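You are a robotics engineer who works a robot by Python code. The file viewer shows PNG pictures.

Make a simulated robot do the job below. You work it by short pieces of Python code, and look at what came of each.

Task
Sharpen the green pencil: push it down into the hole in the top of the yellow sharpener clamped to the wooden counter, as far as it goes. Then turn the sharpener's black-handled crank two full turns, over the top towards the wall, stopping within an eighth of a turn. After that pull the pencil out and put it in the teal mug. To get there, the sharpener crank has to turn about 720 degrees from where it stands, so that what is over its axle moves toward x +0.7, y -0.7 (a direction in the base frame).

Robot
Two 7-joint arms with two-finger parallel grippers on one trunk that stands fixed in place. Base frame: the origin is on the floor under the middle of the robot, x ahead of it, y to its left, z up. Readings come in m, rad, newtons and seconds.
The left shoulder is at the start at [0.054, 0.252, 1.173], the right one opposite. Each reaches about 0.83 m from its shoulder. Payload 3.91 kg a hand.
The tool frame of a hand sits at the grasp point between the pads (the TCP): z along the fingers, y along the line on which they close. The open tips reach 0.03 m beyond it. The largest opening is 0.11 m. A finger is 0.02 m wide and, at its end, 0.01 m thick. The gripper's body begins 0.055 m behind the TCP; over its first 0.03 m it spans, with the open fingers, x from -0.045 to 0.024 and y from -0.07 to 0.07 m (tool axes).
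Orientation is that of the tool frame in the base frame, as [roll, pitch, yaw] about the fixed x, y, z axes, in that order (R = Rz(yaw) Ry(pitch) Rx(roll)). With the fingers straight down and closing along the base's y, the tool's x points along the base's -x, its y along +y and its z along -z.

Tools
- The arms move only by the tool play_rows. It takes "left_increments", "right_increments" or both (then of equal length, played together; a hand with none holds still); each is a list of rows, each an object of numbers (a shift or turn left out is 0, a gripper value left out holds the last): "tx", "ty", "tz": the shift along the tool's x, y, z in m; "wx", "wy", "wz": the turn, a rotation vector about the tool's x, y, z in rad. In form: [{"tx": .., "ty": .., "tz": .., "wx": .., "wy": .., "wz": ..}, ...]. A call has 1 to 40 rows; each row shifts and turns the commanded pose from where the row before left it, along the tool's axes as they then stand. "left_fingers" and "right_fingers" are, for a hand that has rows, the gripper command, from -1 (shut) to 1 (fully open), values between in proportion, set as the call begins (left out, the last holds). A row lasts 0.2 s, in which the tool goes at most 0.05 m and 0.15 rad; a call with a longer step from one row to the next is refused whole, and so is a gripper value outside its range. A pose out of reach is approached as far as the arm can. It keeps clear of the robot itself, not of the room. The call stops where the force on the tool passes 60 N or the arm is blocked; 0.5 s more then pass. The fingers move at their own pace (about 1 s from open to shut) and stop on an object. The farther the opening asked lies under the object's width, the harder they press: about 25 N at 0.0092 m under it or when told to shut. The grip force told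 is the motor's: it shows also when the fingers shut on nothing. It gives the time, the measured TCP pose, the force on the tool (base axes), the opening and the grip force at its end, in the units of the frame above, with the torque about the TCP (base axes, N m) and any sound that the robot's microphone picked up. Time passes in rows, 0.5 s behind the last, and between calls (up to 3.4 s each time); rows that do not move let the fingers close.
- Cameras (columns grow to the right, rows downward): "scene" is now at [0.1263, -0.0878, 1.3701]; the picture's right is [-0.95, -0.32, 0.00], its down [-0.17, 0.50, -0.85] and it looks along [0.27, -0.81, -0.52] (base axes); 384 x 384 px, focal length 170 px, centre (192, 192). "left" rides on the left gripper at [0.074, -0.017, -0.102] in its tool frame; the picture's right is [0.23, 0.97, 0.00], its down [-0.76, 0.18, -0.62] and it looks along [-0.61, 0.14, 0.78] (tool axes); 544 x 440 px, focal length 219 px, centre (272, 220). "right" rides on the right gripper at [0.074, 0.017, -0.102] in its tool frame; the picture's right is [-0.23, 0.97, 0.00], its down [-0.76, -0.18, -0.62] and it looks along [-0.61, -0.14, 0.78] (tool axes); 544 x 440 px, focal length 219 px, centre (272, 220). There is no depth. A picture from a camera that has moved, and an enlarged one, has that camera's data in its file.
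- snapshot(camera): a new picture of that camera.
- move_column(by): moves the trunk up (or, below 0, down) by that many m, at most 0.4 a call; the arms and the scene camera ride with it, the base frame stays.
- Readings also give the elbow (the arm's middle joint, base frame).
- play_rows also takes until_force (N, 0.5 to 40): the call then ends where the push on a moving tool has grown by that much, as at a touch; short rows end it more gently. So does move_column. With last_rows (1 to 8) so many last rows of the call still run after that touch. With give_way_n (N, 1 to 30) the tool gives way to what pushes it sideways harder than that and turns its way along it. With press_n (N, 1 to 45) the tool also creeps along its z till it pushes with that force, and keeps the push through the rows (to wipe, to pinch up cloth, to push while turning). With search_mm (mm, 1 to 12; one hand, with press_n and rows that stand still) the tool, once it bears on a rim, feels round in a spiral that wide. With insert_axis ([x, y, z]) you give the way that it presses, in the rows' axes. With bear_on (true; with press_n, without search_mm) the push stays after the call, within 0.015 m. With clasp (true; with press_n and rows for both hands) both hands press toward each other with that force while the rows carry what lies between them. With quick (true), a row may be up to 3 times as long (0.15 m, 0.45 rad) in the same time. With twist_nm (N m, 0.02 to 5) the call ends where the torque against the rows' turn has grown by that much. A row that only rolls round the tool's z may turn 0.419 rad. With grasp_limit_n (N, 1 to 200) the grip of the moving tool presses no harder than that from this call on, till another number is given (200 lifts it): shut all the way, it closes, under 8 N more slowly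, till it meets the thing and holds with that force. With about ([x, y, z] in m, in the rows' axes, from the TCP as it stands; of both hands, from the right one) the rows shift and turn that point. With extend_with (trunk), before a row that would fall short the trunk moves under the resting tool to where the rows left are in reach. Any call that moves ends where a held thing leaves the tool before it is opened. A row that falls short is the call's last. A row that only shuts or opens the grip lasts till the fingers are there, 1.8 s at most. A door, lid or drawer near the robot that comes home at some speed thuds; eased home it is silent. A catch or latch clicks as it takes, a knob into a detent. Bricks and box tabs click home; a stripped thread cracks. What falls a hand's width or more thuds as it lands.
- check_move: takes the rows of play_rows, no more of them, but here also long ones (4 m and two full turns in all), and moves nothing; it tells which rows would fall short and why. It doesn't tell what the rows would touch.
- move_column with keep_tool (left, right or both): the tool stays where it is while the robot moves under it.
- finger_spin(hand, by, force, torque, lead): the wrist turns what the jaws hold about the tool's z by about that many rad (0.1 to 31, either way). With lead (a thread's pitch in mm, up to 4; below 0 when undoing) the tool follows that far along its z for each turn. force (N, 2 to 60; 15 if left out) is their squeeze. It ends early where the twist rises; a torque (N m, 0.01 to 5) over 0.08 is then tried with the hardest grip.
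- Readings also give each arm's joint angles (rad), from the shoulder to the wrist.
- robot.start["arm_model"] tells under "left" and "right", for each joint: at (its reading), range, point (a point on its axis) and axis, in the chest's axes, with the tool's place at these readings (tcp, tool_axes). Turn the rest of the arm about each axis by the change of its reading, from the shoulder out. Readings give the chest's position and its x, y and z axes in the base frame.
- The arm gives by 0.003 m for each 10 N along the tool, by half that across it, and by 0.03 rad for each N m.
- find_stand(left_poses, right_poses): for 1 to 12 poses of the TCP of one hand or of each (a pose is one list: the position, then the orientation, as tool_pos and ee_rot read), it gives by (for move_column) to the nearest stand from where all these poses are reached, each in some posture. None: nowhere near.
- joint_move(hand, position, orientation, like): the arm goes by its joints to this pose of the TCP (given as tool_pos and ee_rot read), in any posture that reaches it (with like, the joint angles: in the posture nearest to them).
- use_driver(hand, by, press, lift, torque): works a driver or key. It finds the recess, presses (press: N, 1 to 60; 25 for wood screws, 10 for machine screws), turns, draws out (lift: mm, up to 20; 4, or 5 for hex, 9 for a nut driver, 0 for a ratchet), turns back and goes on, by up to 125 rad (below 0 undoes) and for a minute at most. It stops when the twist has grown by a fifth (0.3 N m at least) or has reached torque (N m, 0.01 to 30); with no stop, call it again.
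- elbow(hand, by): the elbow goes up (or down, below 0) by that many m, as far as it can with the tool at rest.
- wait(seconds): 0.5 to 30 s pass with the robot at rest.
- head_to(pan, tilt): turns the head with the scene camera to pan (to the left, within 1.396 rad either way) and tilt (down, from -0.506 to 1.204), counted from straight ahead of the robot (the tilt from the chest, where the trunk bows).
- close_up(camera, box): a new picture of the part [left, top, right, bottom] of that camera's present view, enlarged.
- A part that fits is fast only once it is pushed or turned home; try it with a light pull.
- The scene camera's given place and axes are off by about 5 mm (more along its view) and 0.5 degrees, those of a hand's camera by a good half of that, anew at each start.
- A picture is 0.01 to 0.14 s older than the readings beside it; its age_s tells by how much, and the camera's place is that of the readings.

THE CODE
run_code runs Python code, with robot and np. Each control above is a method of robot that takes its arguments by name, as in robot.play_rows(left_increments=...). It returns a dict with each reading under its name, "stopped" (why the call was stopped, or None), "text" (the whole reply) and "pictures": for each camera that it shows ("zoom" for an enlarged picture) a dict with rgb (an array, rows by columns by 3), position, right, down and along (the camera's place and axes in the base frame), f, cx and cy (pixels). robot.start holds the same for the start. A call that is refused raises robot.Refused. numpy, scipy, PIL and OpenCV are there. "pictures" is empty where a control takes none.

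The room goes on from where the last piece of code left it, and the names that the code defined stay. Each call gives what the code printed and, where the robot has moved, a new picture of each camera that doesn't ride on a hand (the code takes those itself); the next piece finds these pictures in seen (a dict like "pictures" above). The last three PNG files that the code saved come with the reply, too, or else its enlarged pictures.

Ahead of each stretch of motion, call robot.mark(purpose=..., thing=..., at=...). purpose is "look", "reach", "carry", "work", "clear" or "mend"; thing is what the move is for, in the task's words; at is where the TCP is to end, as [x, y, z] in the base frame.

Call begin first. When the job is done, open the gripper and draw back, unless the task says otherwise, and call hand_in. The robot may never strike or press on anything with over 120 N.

Request:
begin()

```text
The code runs in /workdir/runs/start0.
time_s: 0.0
left_tool_pos: [0.3595, -0.0719, 1.249]
left_ee_rot: [-3.142, 0.0, -3.141]
left_contact_force: [0.2, 0.9, 0.5]
left_wrist_torque: [0.0, 0.01, 0.05]
left_grip_width: 0.1098
left_grasp_force: 0.0
left_joint angles: [2.548, 0.007, -1.395, 1.454, -1.007, 1.785, -1.578]
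left_elbow: [0.3334, 0.2224, 1.3571]
right_tool_pos: [0.2926, -0.318, 1.28]
right_ee_rot: [3.141, 0.0, -3.141]
right_contact_force: [-0.2, -0.7, 0.1]
right_wrist_torque: [0.02, 0.03, -0.02]
right_grip_width: 0.11
right_grasp_force: 0.1
right_joint angles: [0.482, 2.222, 0.604, 2.04, -0.667, 1.758, -2.395]
right_elbow: [0.0642, -0.5071, 1.3876]
trunk travel left (down, up): [-0.433, 0.081]
chest position: [0.0352, -0.0005, 1.1809]
chest axes: [[0.9201, -0.0002, -0.3917], [0.0002, 1.0, 0.0], [0.3917, -0.0001, 0.9201]]
head pan, tilt: [-1.243, 0.552]
at 0 s; pictures: scene
```

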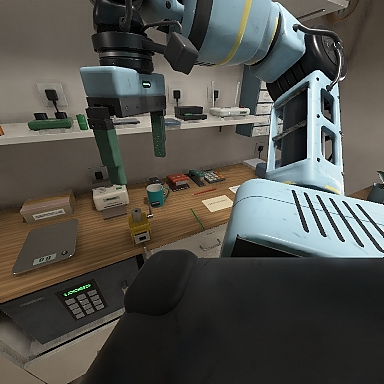

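```python
from PIL import Image
import json
print({k:v for k,v in robot.start.items() if k not in('pictures','text')})
def save(p,name,s=1):
    im=Image.fromarray(p['rgb'])
    if s!=1: im=im.resize((im.width*s,im.height*s),Image.LANCZOS)
    im.save(name)
def meta(p): return {k:v for k,v in p.items() if k!='rgb'}
S0=robot.start['pictures']['scene']; print(meta(S0))
z=robot.close_up(camera='scene',box=[110,150,250,290]); Z0=z['pictures']['zoom']; print(meta(Z0), Z0['rgb'].shape); save(Z0,'z0.png')
L0=robot.snapshot(camera='left')['pictures']['left']; save(L0,'l0.png',2); print(meta(L0))
R0=robot.snapshot(camera='right')['pictures']['right']; save(R0,'r0.png',2); print(meta(R0))
```

```text
{'stopped': None, 'time_s': 0.0, 'left_tool_pos': [0.3595, -0.0719, 1.249], 'left_ee_rot': [-3.142, 0.0, -3.141], 'left_contact_force': [0.2, 0.9, 0.5], 'left_wrist_torque': [0.0, 0.01, 0.05], 'left_grip_width': 0.1098, 'left_grasp_force': 0.0, 'left_joint angles': [2.548, 0.007, -1.395, 1.454, -1.007, 1.785, -1.578], 'left_elbow': [0.3334, 0.2224, 1.3571], 'right_tool_pos': [0.2926, -0.318, 1.28], 'right_ee_rot': [3.141, 0.0, -3.141], 'right_contact_force': [-0.2, -0.7, 0.1], 'right_wrist_torque': [0.02, 0.03, -0.02], 'right_grip_width': 0.11, 'right_grasp_force': 0.1, 'right_joint angles': [0.482, 2.222, 0.604, 2.04, -0.667, 1.758, -2.395], 'right_elbow': [0.0642, -0.5071, 1.3876], 'trunk travel left (down, up)': [-0.433, 0.081], 'chest position': [0.0352, -0.0005, 1.1809], 'chest axes': [[0.9201, -0.0002, -0.3917], [0.0002, 1.0, 0.0], [0.3917, -0.0001, 0.9201]], 'head pan, tilt': [-1.243, 0.552], 'arm_model': {'left': {'at': [2.54783, 0.00611, -1.39487, 1.45368, -1.00653, 1.78477, -1.57865], 'range': [[-1.15192, 2.96706], [-0.40143, 2.56563], [-2.56563, 2.56563], [0.03491, 2.51327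], [-2.86234, 2.86234], [-2.00713, 2.00713], [-3.00197, 3.00197]], 'point': [[0.02, 0.182, 0.0], [0.02, 0.252, 0.0], [0.0759, 0.2526, 0.0827], [0.202, 0.2245, 0.2789], [0.2117, 0.1321, 0.3228], [0.196, -0.072, 0.3644], [0.2175, -0.072, 0.3138]], 'axis': [[0.0, -1.0, 0.0], [-0.8288, 0.0, 0.5595], [-0.5595, -0.0061, -0.8288], [0.8166, -0.175, -0.55], [0.0754, 0.9771, -0.1991], [0.9203, 0.0087, 0.3912], [-0.3912, 0.0004, 0.9203]], 'slides': [False, False, False, False, False, False, False], 'tcp': [0.2703, -0.0721, 0.1895], 'tool_axes': [[-0.9203, -0.0009, -0.3912], [-0.0007, 1.0, -0.0007], [0.3912, -0.0004, -0.9203]]}, 'right': {'at': [0.48154, 2.2225, 0.60371, 2.04099, -0.66672, 1.75667, -2.39494], 'range': [[-1.15192, 2.96706], [-0.40143, 2.56563], [-2.56563, 2.56563], [0.03491, 2.51327], [-2.86234, 2.86234], [-2.00713, 2.00713], [-3.00197, 3.00197]], 'point': [[0.02, -0.182, 0.0], [0.02, -0.252, 0.0], [-0.008, -0.3314, 0.0537], [-0.0579, -0.5063, 0.2023], [-0.0002, -0.4573, 0.2719], [0.1234, -0.3179, 0.3665], [0.1449, -0.3179, 0.3159]], 'axis': [[0.0, -1.0, 0.0], [-0.8863, 0.0, -0.4631], [-0.2809, -0.795, 0.5376], [-0.8063, 0.4993, 0.3171], [0.5913, 0.6672, 0.453], [-0.6246, 0.7342, -0.2661], [0.392, 0.0001, -0.92]], 'slides': [False, False, False, False, False, False, False], 'tcp': [0.1978, -0.3179, 0.1917], 'tool_axes': [[-0.92, 0.0004, -0.392], [0.0003, 1.0, 0.0002], [0.392, 0.0001, -0.92]]}}}
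{'position': array([ 0.1263, -0.0878,  1.3701]), 'right': array([-0.9465, -0.3227,  0.    ]), 'down': array([-0.1692,  0.4963, -0.8515]), 'along': array([ 0.2748, -0.8059, -0.5244]), 'f': 169.7, 'cx': 192.0, 'cy': 192.0, 'age_s': 0.04}
{'position': array([ 0.1263, -0.0878,  1.3701]), 'right': array([-0.9465, -0.3227,  0.    ]), 'down': array([-0.1692,  0.4963, -0.8515]), 'along': array([ 0.2748, -0.8059, -0.5244]), 'f': 465.3, 'cx': 224.9, 'cy': 115.2, 'age_s': 0.04} (384, 384, 3)
{'position': array([ 0.2855, -0.0919,  1.3519]), 'right': array([-2.271e-01,  9.739e-01, -5.000e-04]), 'down': array([0.7607, 0.1777, 0.6243]), 'along': array([ 0.608 ,  0.1414, -0.7812]), 'f': 218.6, 'cx': 272.0, 'cy': 220.0, 'age_s': 0.033}
{'position': array([ 0.2196, -0.2998,  1.3823]), 'right': array([ 0.2273,  0.9738, -0.002 ]), 'down': array([ 0.7623, -0.1766,  0.6227]), 'along': array([ 0.6061, -0.1431, -0.7825]), 'f': 218.6, 'cx': 272.0, 'cy': 220.0, 'age_s': 0.042}
at 0 s; pictures: z0.png, l0.png, r0.png
```

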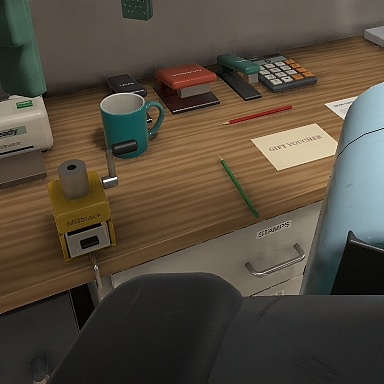

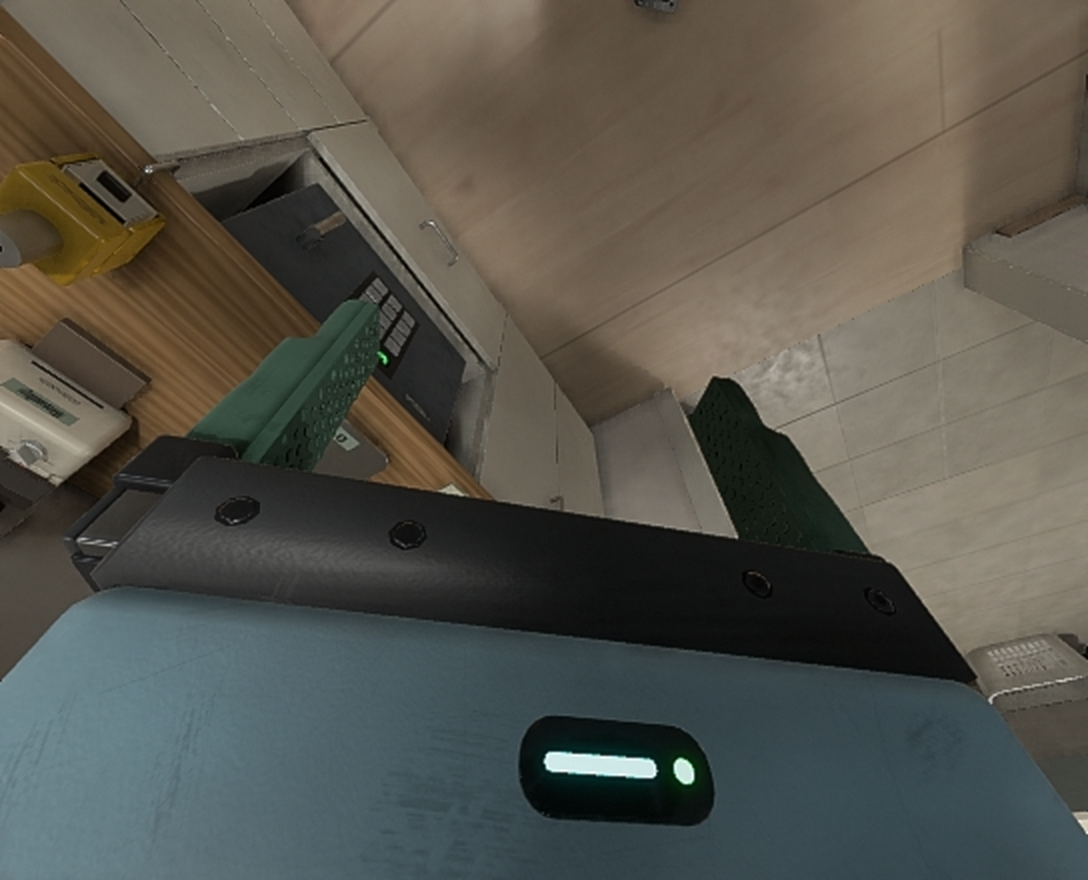

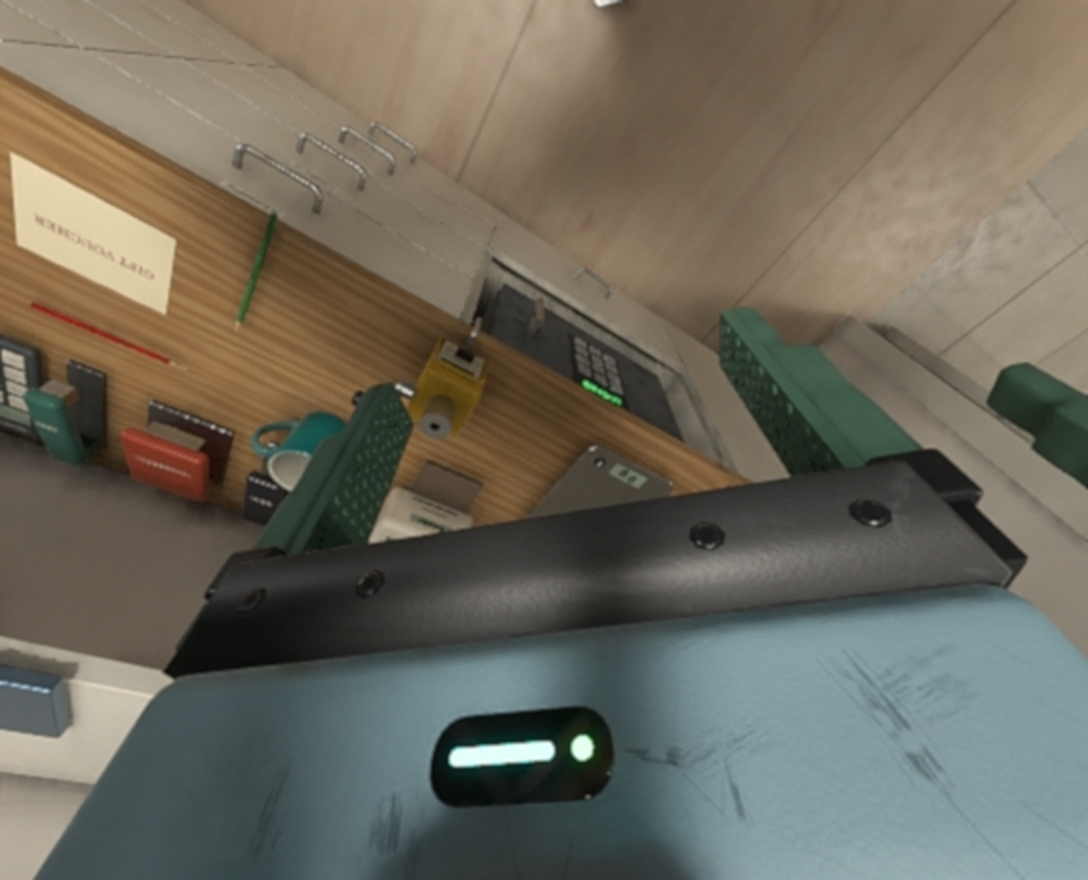

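```python
def zoom(cam,box,name=None,s=2):
    p=robot.close_up(camera=cam,box=list(box))['pictures']['zoom']
    if name: save(p,name,s)
    return p
Zs=zoom('scene',[115,195,179,259],'zs.png'); print(meta(Zs),Zs['rgb'].shape)
Zr=zoom('right',[165,145,165+99,145+80],'zr.png');print(meta(Zr),Zr['rgb'].shape)
Zl=zoom('left',[0,65,0+111,65+90],'zl.png');print(meta(Zl),Zl['rgb'].shape)
```

```text
{'position': array([ 0.1263, -0.0878,  1.3701]), 'right': array([-0.9465, -0.3227,  0.    ]), 'down': array([-0.1692,  0.4963, -0.8515]), 'along': array([ 0.2748, -0.8059, -0.5244]), 'f': 1017.9, 'cx': 462.0, 'cy': -18.0, 'age_s': 0.04} (384, 384, 3)
{'position': array([ 0.2196, -0.2998,  1.3823]), 'right': array([ 0.2273,  0.9738, -0.002 ]), 'down': array([ 0.7623, -0.1766,  0.6227]), 'along': array([ 0.6061, -0.1431, -0.7825]), 'f': 1201.5, 'cx': 588.0, 'cy': 412.3, 'age_s': 0.042} (440, 544, 3)
{'position': array([ 0.2855, -0.0919,  1.3519]), 'right': array([-2.271e-01,  9.739e-01, -5.000e-04]), 'down': array([0.7607, 0.1777, 0.6243]), 'along': array([ 0.608 ,  0.1414, -0.7812]), 'f': 1069.0, 'cx': 1329.8, 'cy': 757.8, 'age_s': 0.033} (440, 544, 3)
at 0 s; pictures: zs.png, zr.png, zl.png
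```

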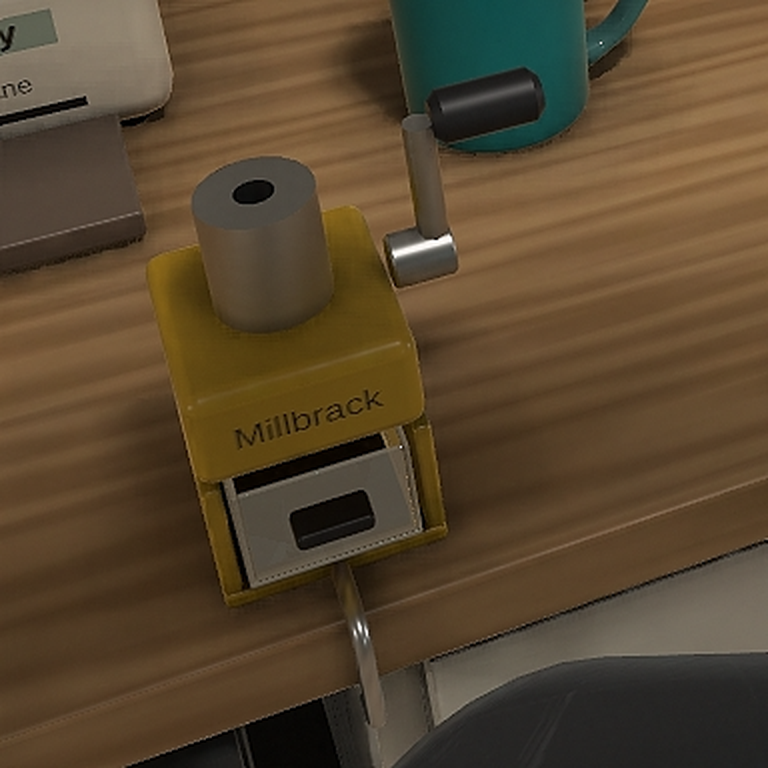

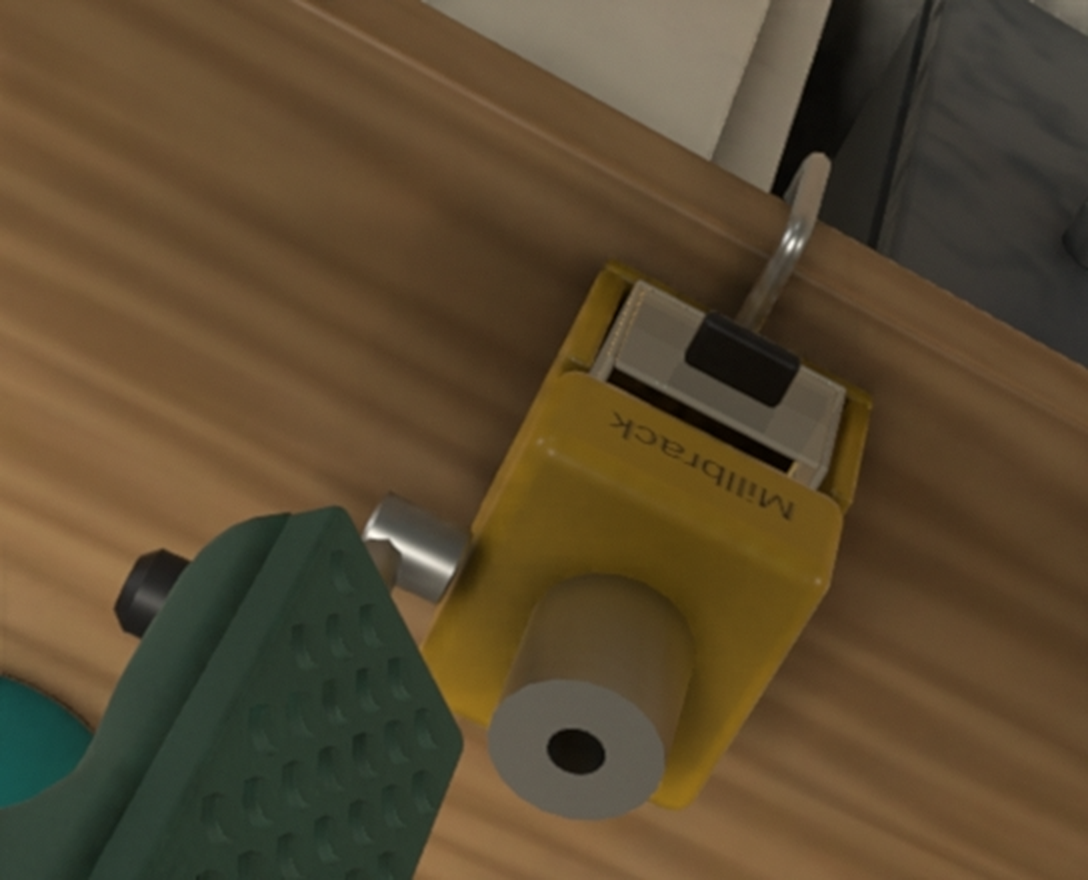

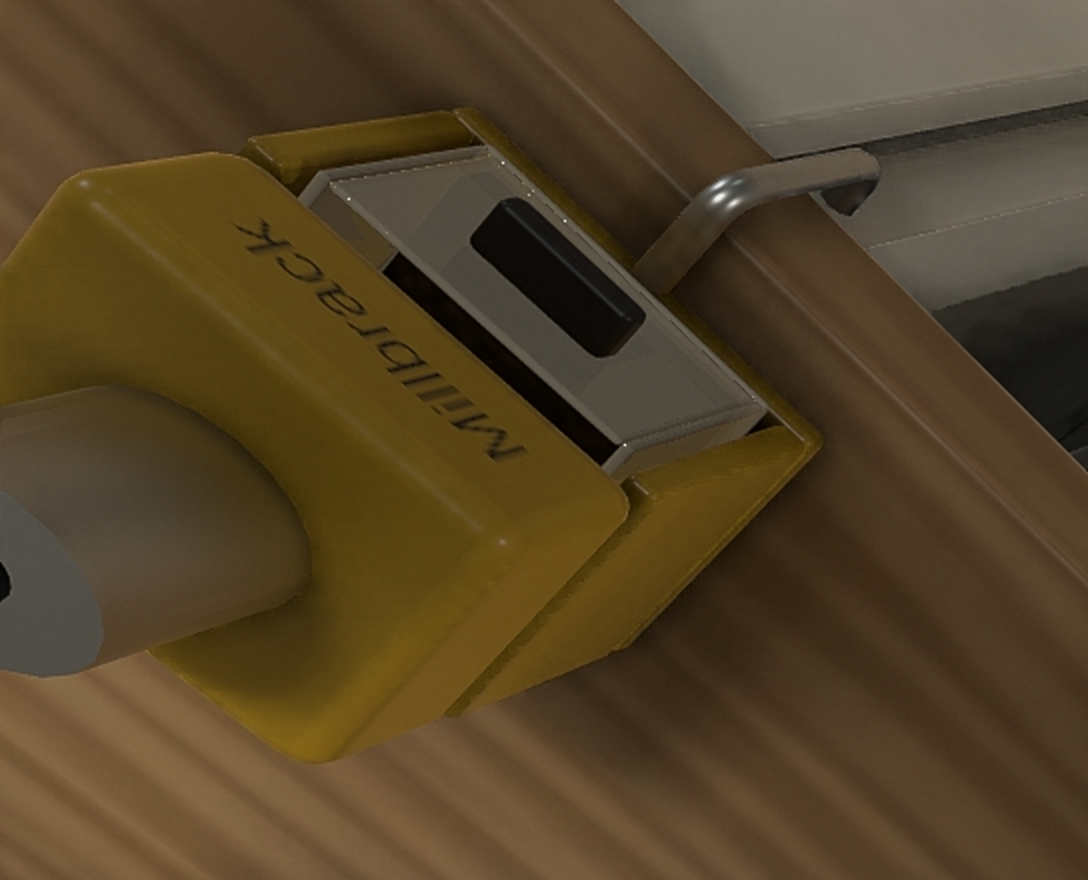

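```python
np.set_printoptions(precision=4,suppress=True,linewidth=160)
def ray(p,u,v,s=1):
    u=u/s;v=v/s
    d=np.array(p['along'])+np.array(p['right'])*(u-p['cx'])/p['f']+np.array(p['down'])*(v-p['cy'])/p['f']
    return np.array(p['position']),d/np.linalg.norm(d)
def tri(*rs):
    A=np.zeros((3,3));b=np.zeros(3)
    for o,d in rs:
        M=np.eye(3)-np.outer(d,d);A+=M;b+=M@o
    x=np.linalg.solve(A,b)
    return x,[round(float(np.linalg.norm(np.cross(x-o,d)))*1000,1) for o,d in rs]
def onz(r,z):
    o,d=r;return o+d*(z-o[2])/d[2]
def proj(p,x,s=1):
    d=np.array(x)-p['position'];z=d@p['along']
    return np.array([p['cx']+p['f']*(d@p['right'])/z,p['cy']+p['f']*(d@p['down'])/z])*s
print('hole',tri(ray(Zs,253,191.5,2),ray(Zr,576,751,2)))
print('base corner crankside',tri(ray(Zs,446,536,2),ray(Zr,613,262,2),ray(Zl,468,108,2)))
print('base corner other',tri(ray(Zs,228,607,2),ray(Zr,871,394,2),ray(Zl,824,440,2)))
print('top corner crankside',tri(ray(Zs,409,345,2),ray(Zr,543,443,2),ray(Zl,84,183,2)))
print('top corner other',tri(ray(Zs,194,407,2),ray(Zr,820,581,2),ray(Zl,503,542,2)))
print('clamp bend',tri(ray(Zs,360,632,2),ray(Zr,795,238,2),ray(Zl,726,192,2)))
print('hub',tri(ray(Zs,421,256,2),ray(Zr,416,549,2)))
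print('knob end',tri(ray(Zs,540,93,2),ray(Zr,127,584,2)))
Zp=zoom('scene',[170,190,234,254],'zp.png')
Zpr=zoom('right',[80,95,80+99,95+80],'zpr.png')
Zm=zoom('scene',[130,165,194,229],'zm.png')
```

```text
hole (array([ 0.4808, -0.4893,  0.9839]), [0.4, 0.4])
base corner crankside (array([ 0.4241, -0.4816,  0.8689]), [4.9, 2.5, 4.2])
base corner other (array([ 0.4717, -0.4338,  0.8686]), [4.6, 1.3, 3.7])
top corner crankside (array([ 0.4266, -0.4822,  0.9483]), [3.7, 2.2, 3.0])
top corner other (array([ 0.4715, -0.4375,  0.9488]), [3.3, 1.8, 2.7])
clamp bend (array([ 0.4282, -0.4386,  0.8692]), [4.8, 2.2, 4.0])
hub (array([ 0.45  , -0.5235,  0.9398]), [1.2, 1.2])
knob end (array([ 0.4179, -0.5555,  0.9909]), [1.4, 1.4])
at 0 s; pictures: zp.png, zpr.png, zm.png
```

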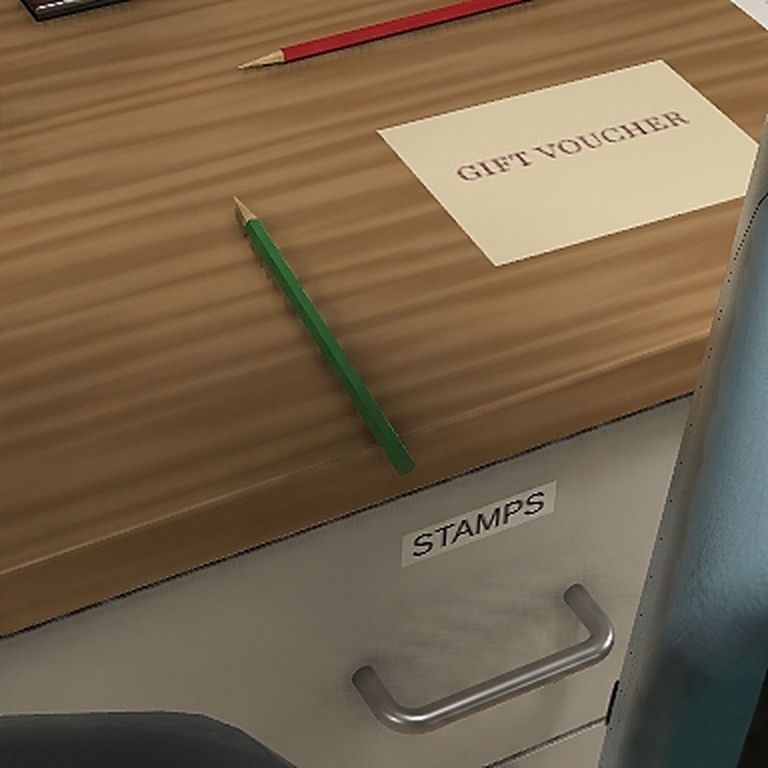

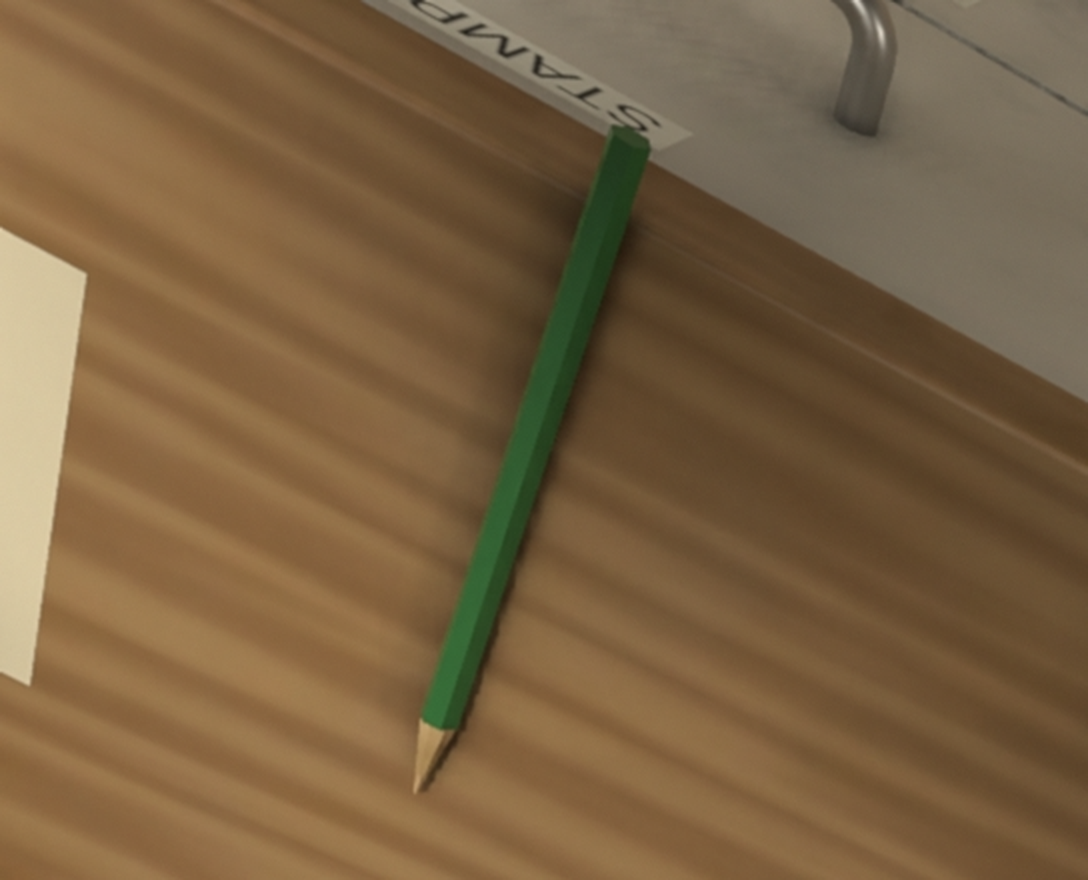

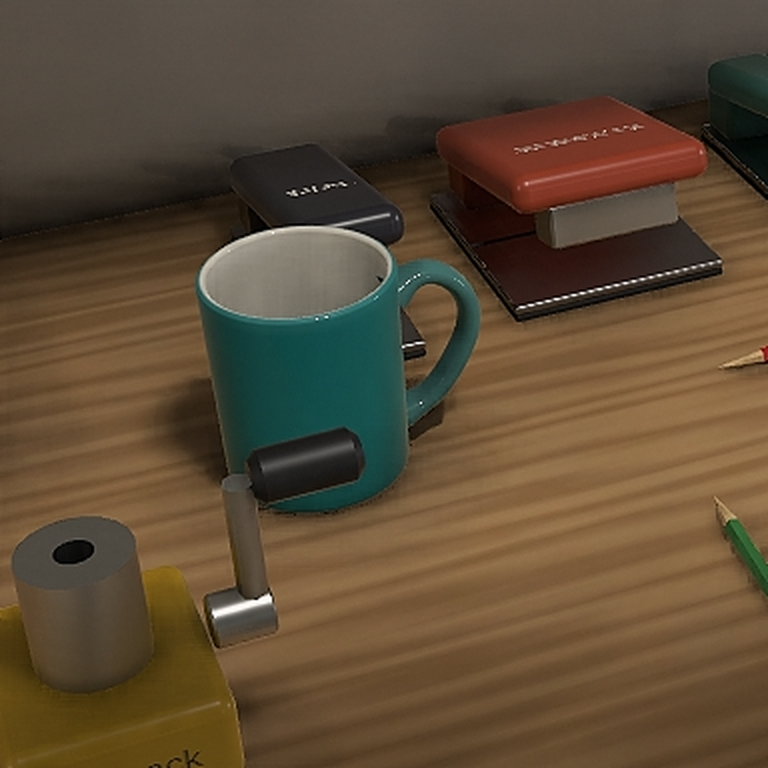

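```python
print('tip',tri(ray(Zp,235,196,2),ray(Zpr,416,794,2)))
print('cone base',tri(ray(Zp,250,222,2),ray(Zpr,439,724,2)))
print('butt',tri(ray(Zp,406,467,2),ray(Zpr,630,137,2)))
print('card c1',tri(ray(Zp,497,266,2),ray(Zpr,87,273,2)))
print('card c2',tri(ray(Zp,376,130,2),ray(Zpr,31,686,2)))
print('label',tri(ray(Zp,403,568,2),ray(Zpr,694,133,2)))
print('base corner crankside',tri(ray(Zs,446,536,2),ray(Zr,613,262,2)),tri(ray(Zr,613,262,2),ray(Zl,468,108,2)))
print('base corner other',tri(ray(Zs,228,607,2),ray(Zr,871,394,2)),tri(ray(Zr,871,394,2),ray(Zl,824,440,2)))
Zmr=zoom('right',[105,185,105+99,185+80],'zmr.png')
Zw=zoom('scene',[0,60,192,252],'zw.png',3)
Zw2=zoom('scene',[130,40,322,232],'zw2.png',3)
```

```text
tip (array([ 0.3682, -0.7527,  0.8472]), [1.9, 1.9])
cone base (array([ 0.3535, -0.7319,  0.8519]), [1.3, 1.3])
butt (array([ 0.2539, -0.6161,  0.8488]), [1.5, 1.5])
card c1 (array([ 0.2511, -0.7469,  0.8431]), [1.8, 1.8])
card c2 (array([ 0.3258, -0.8265,  0.8428]), [1.5, 1.5])
label (array([ 0.2629, -0.6573,  0.7534]), [1.5, 1.5])
base corner crankside (array([ 0.4329, -0.489 ,  0.8511]), [1.1, 1.1]) (array([ 0.4211, -0.4779,  0.8803]), [1.0, 1.0])
base corner other (array([ 0.4807, -0.4387,  0.8535]), [0.4, 0.4]) (array([ 0.4685, -0.4327,  0.8765]), [0.5, 0.5])
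at 0 s; pictures: zmr.png, zw.png, zw2.png
```

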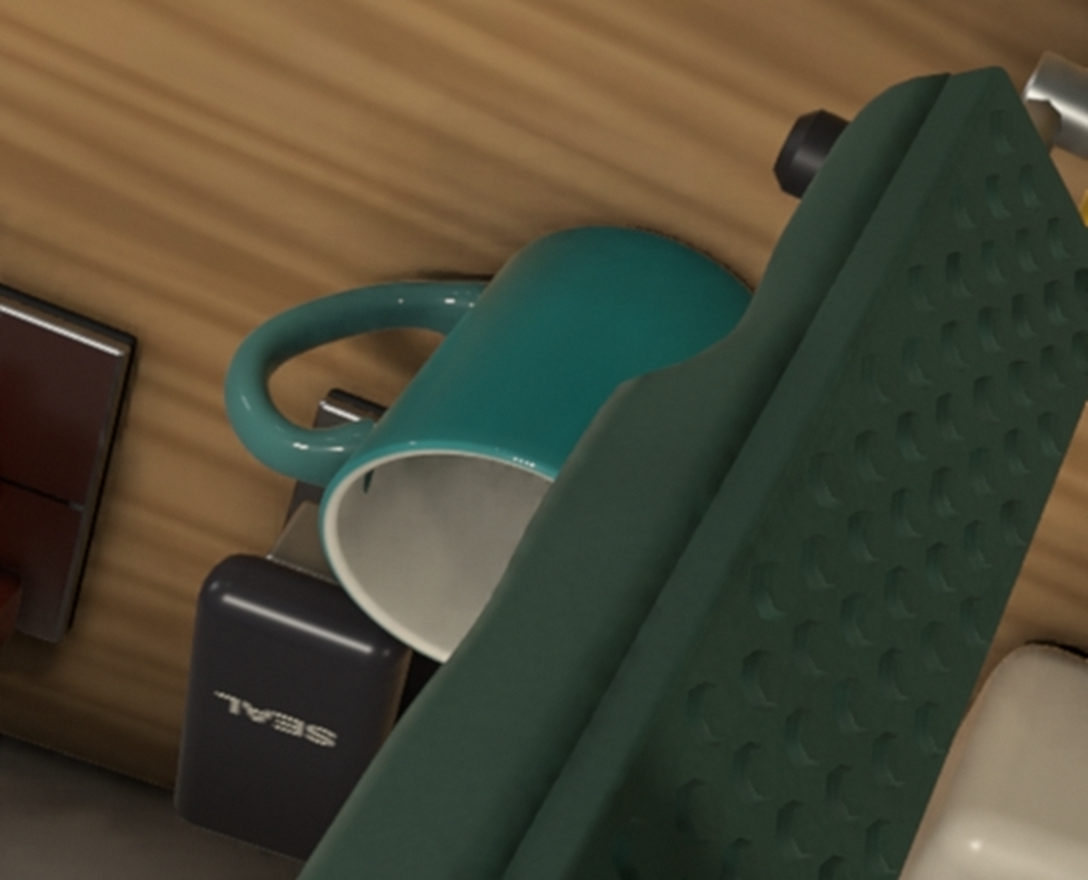

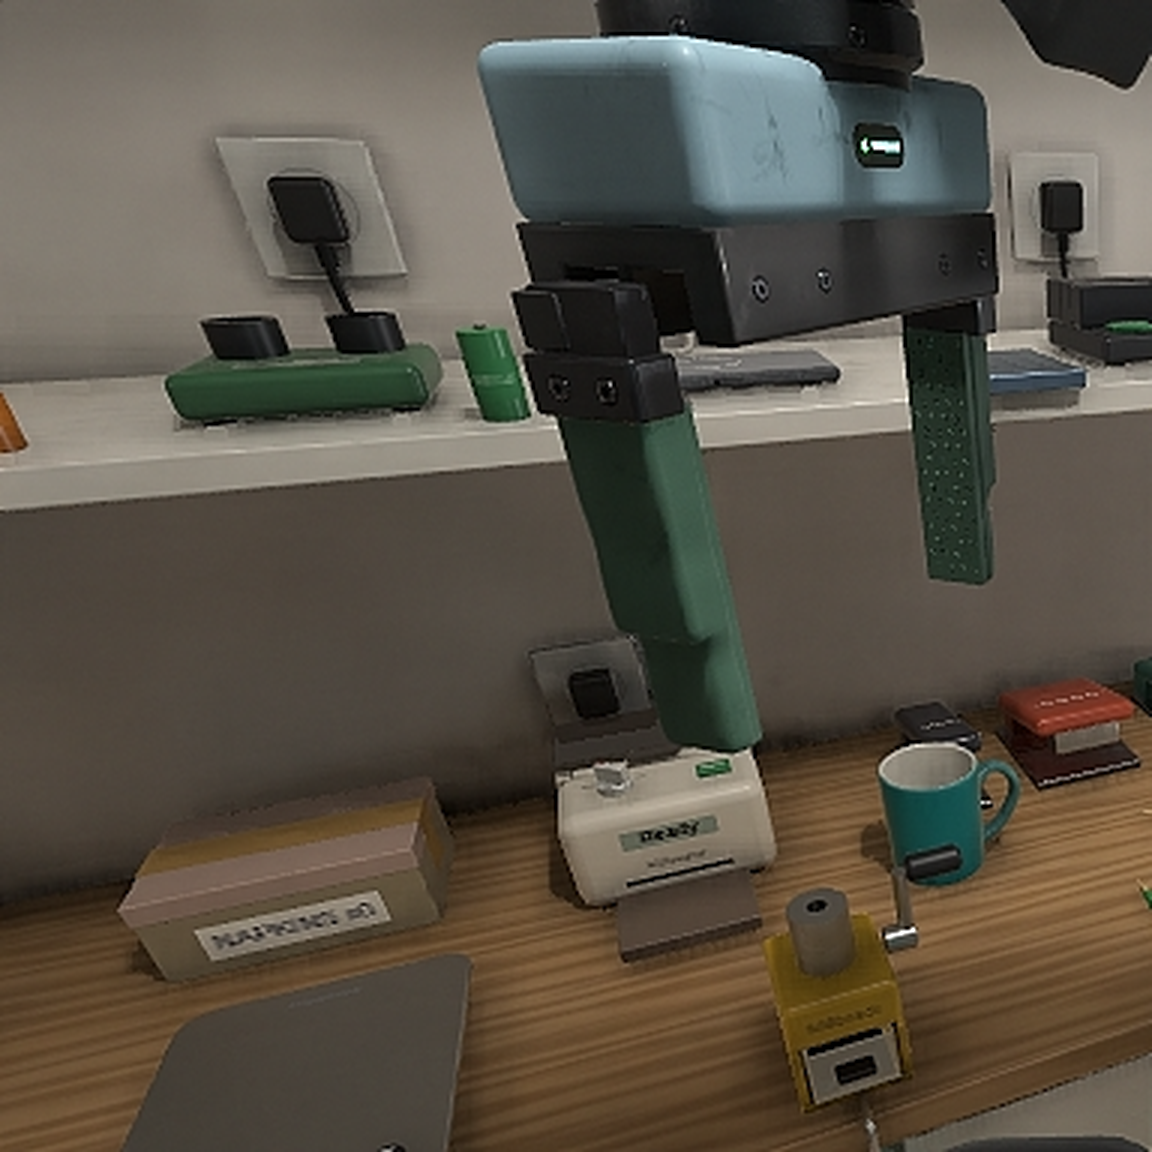

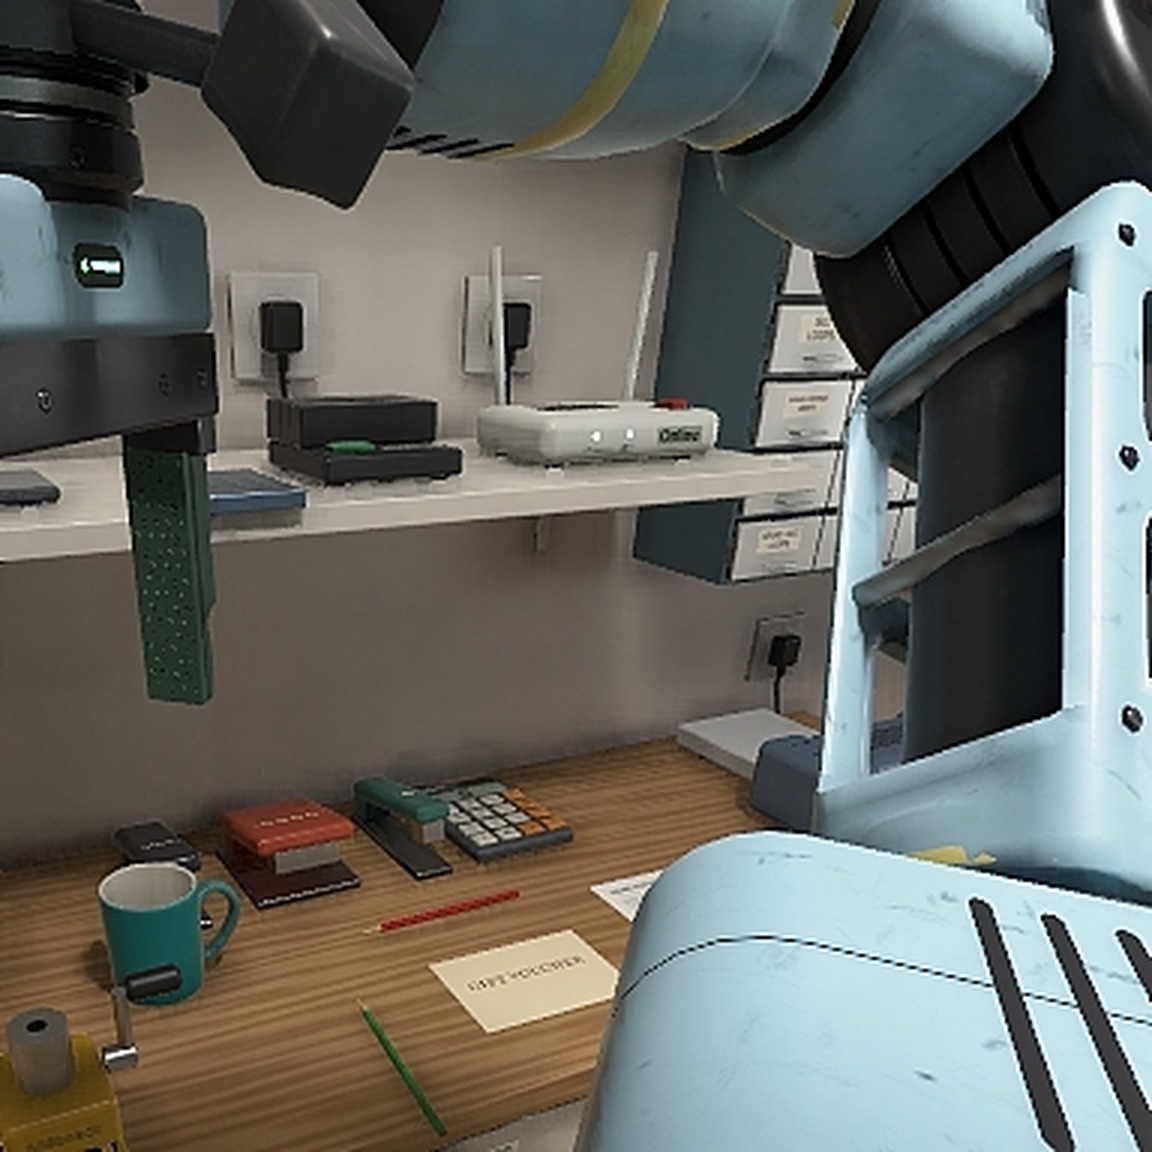

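```python
Zf1=zoom('right',[340,140,340+99,140+80],'zf1.png')
Zf2=zoom('right',[0,270,0+198,270+160],'zf2.png')
Zk=zoom('scene',[10,240,110,340],'zk.png',3)
```

```text
at 0 s; pictures: zf1.png, zf2.png, zk.png
```

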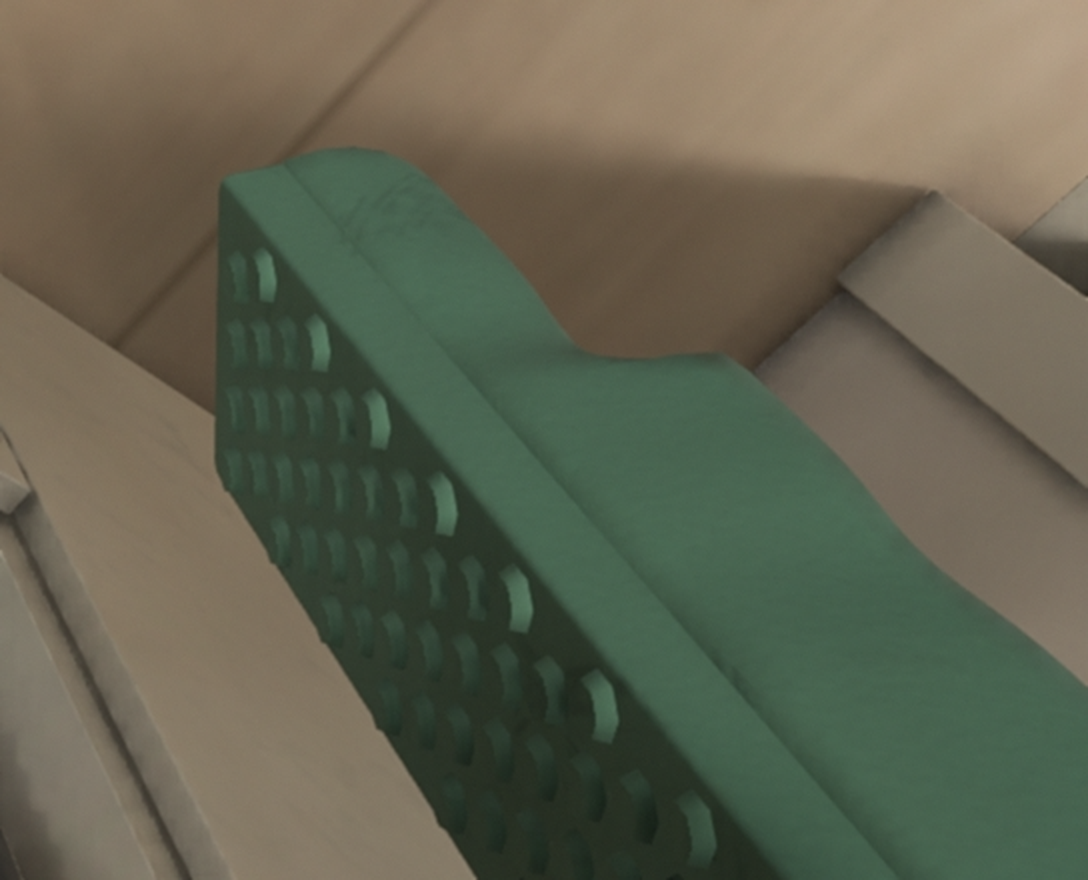

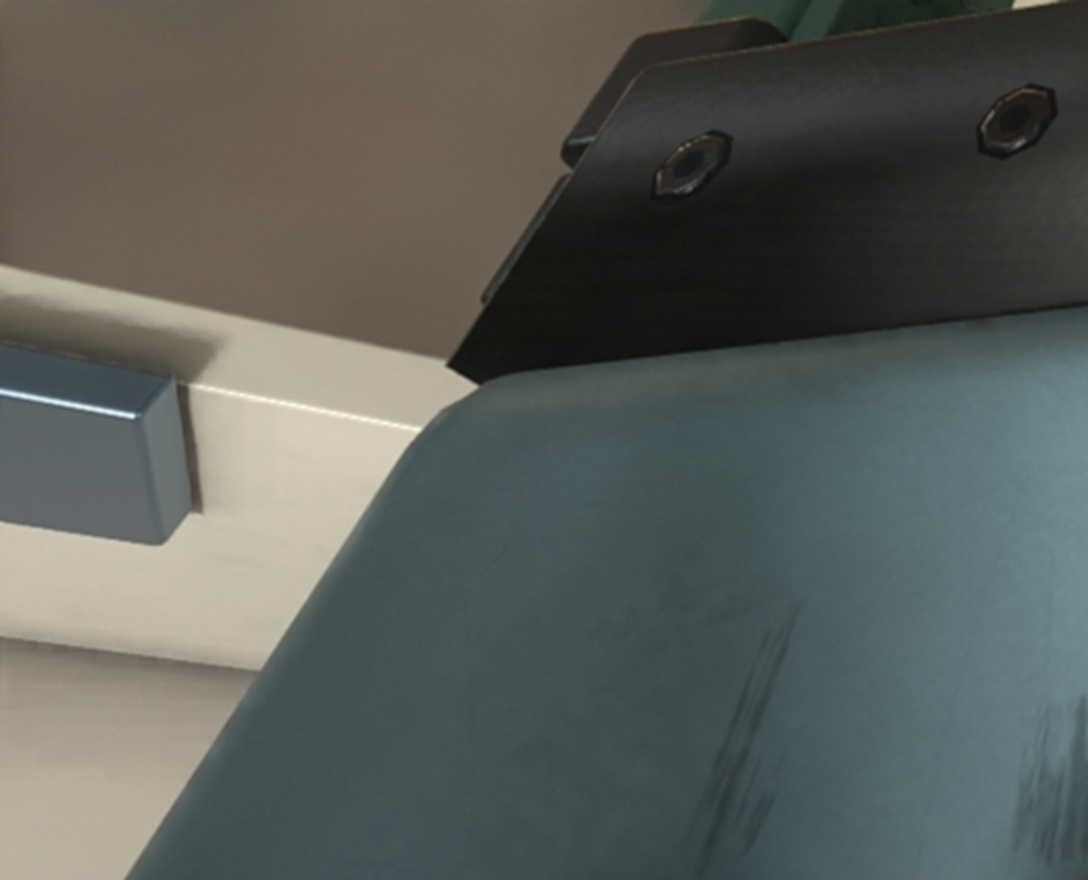

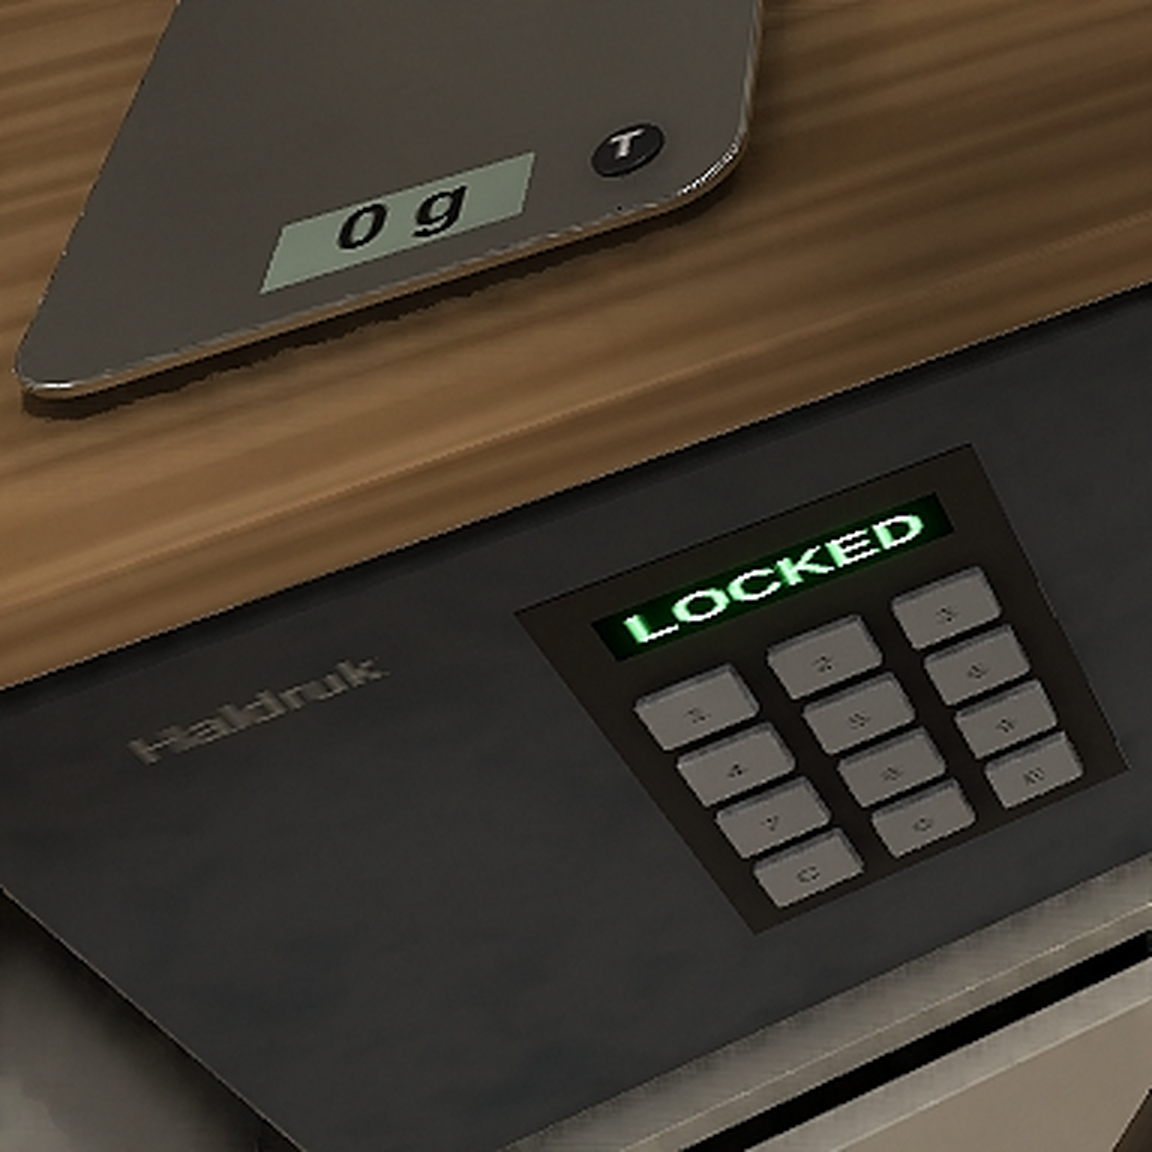

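```python
Zkr=zoom('right',[250,155,250+124,155+100],'zkr.png')
Zkl=zoom('left',[130,125,130+124,125+100],'zkl.png')
Zfl=zoom('left',[320,170,320+99,170+80],'zfl.png')
```

```text
at 0 s; pictures: zkr.png, zkl.png, zfl.png
```

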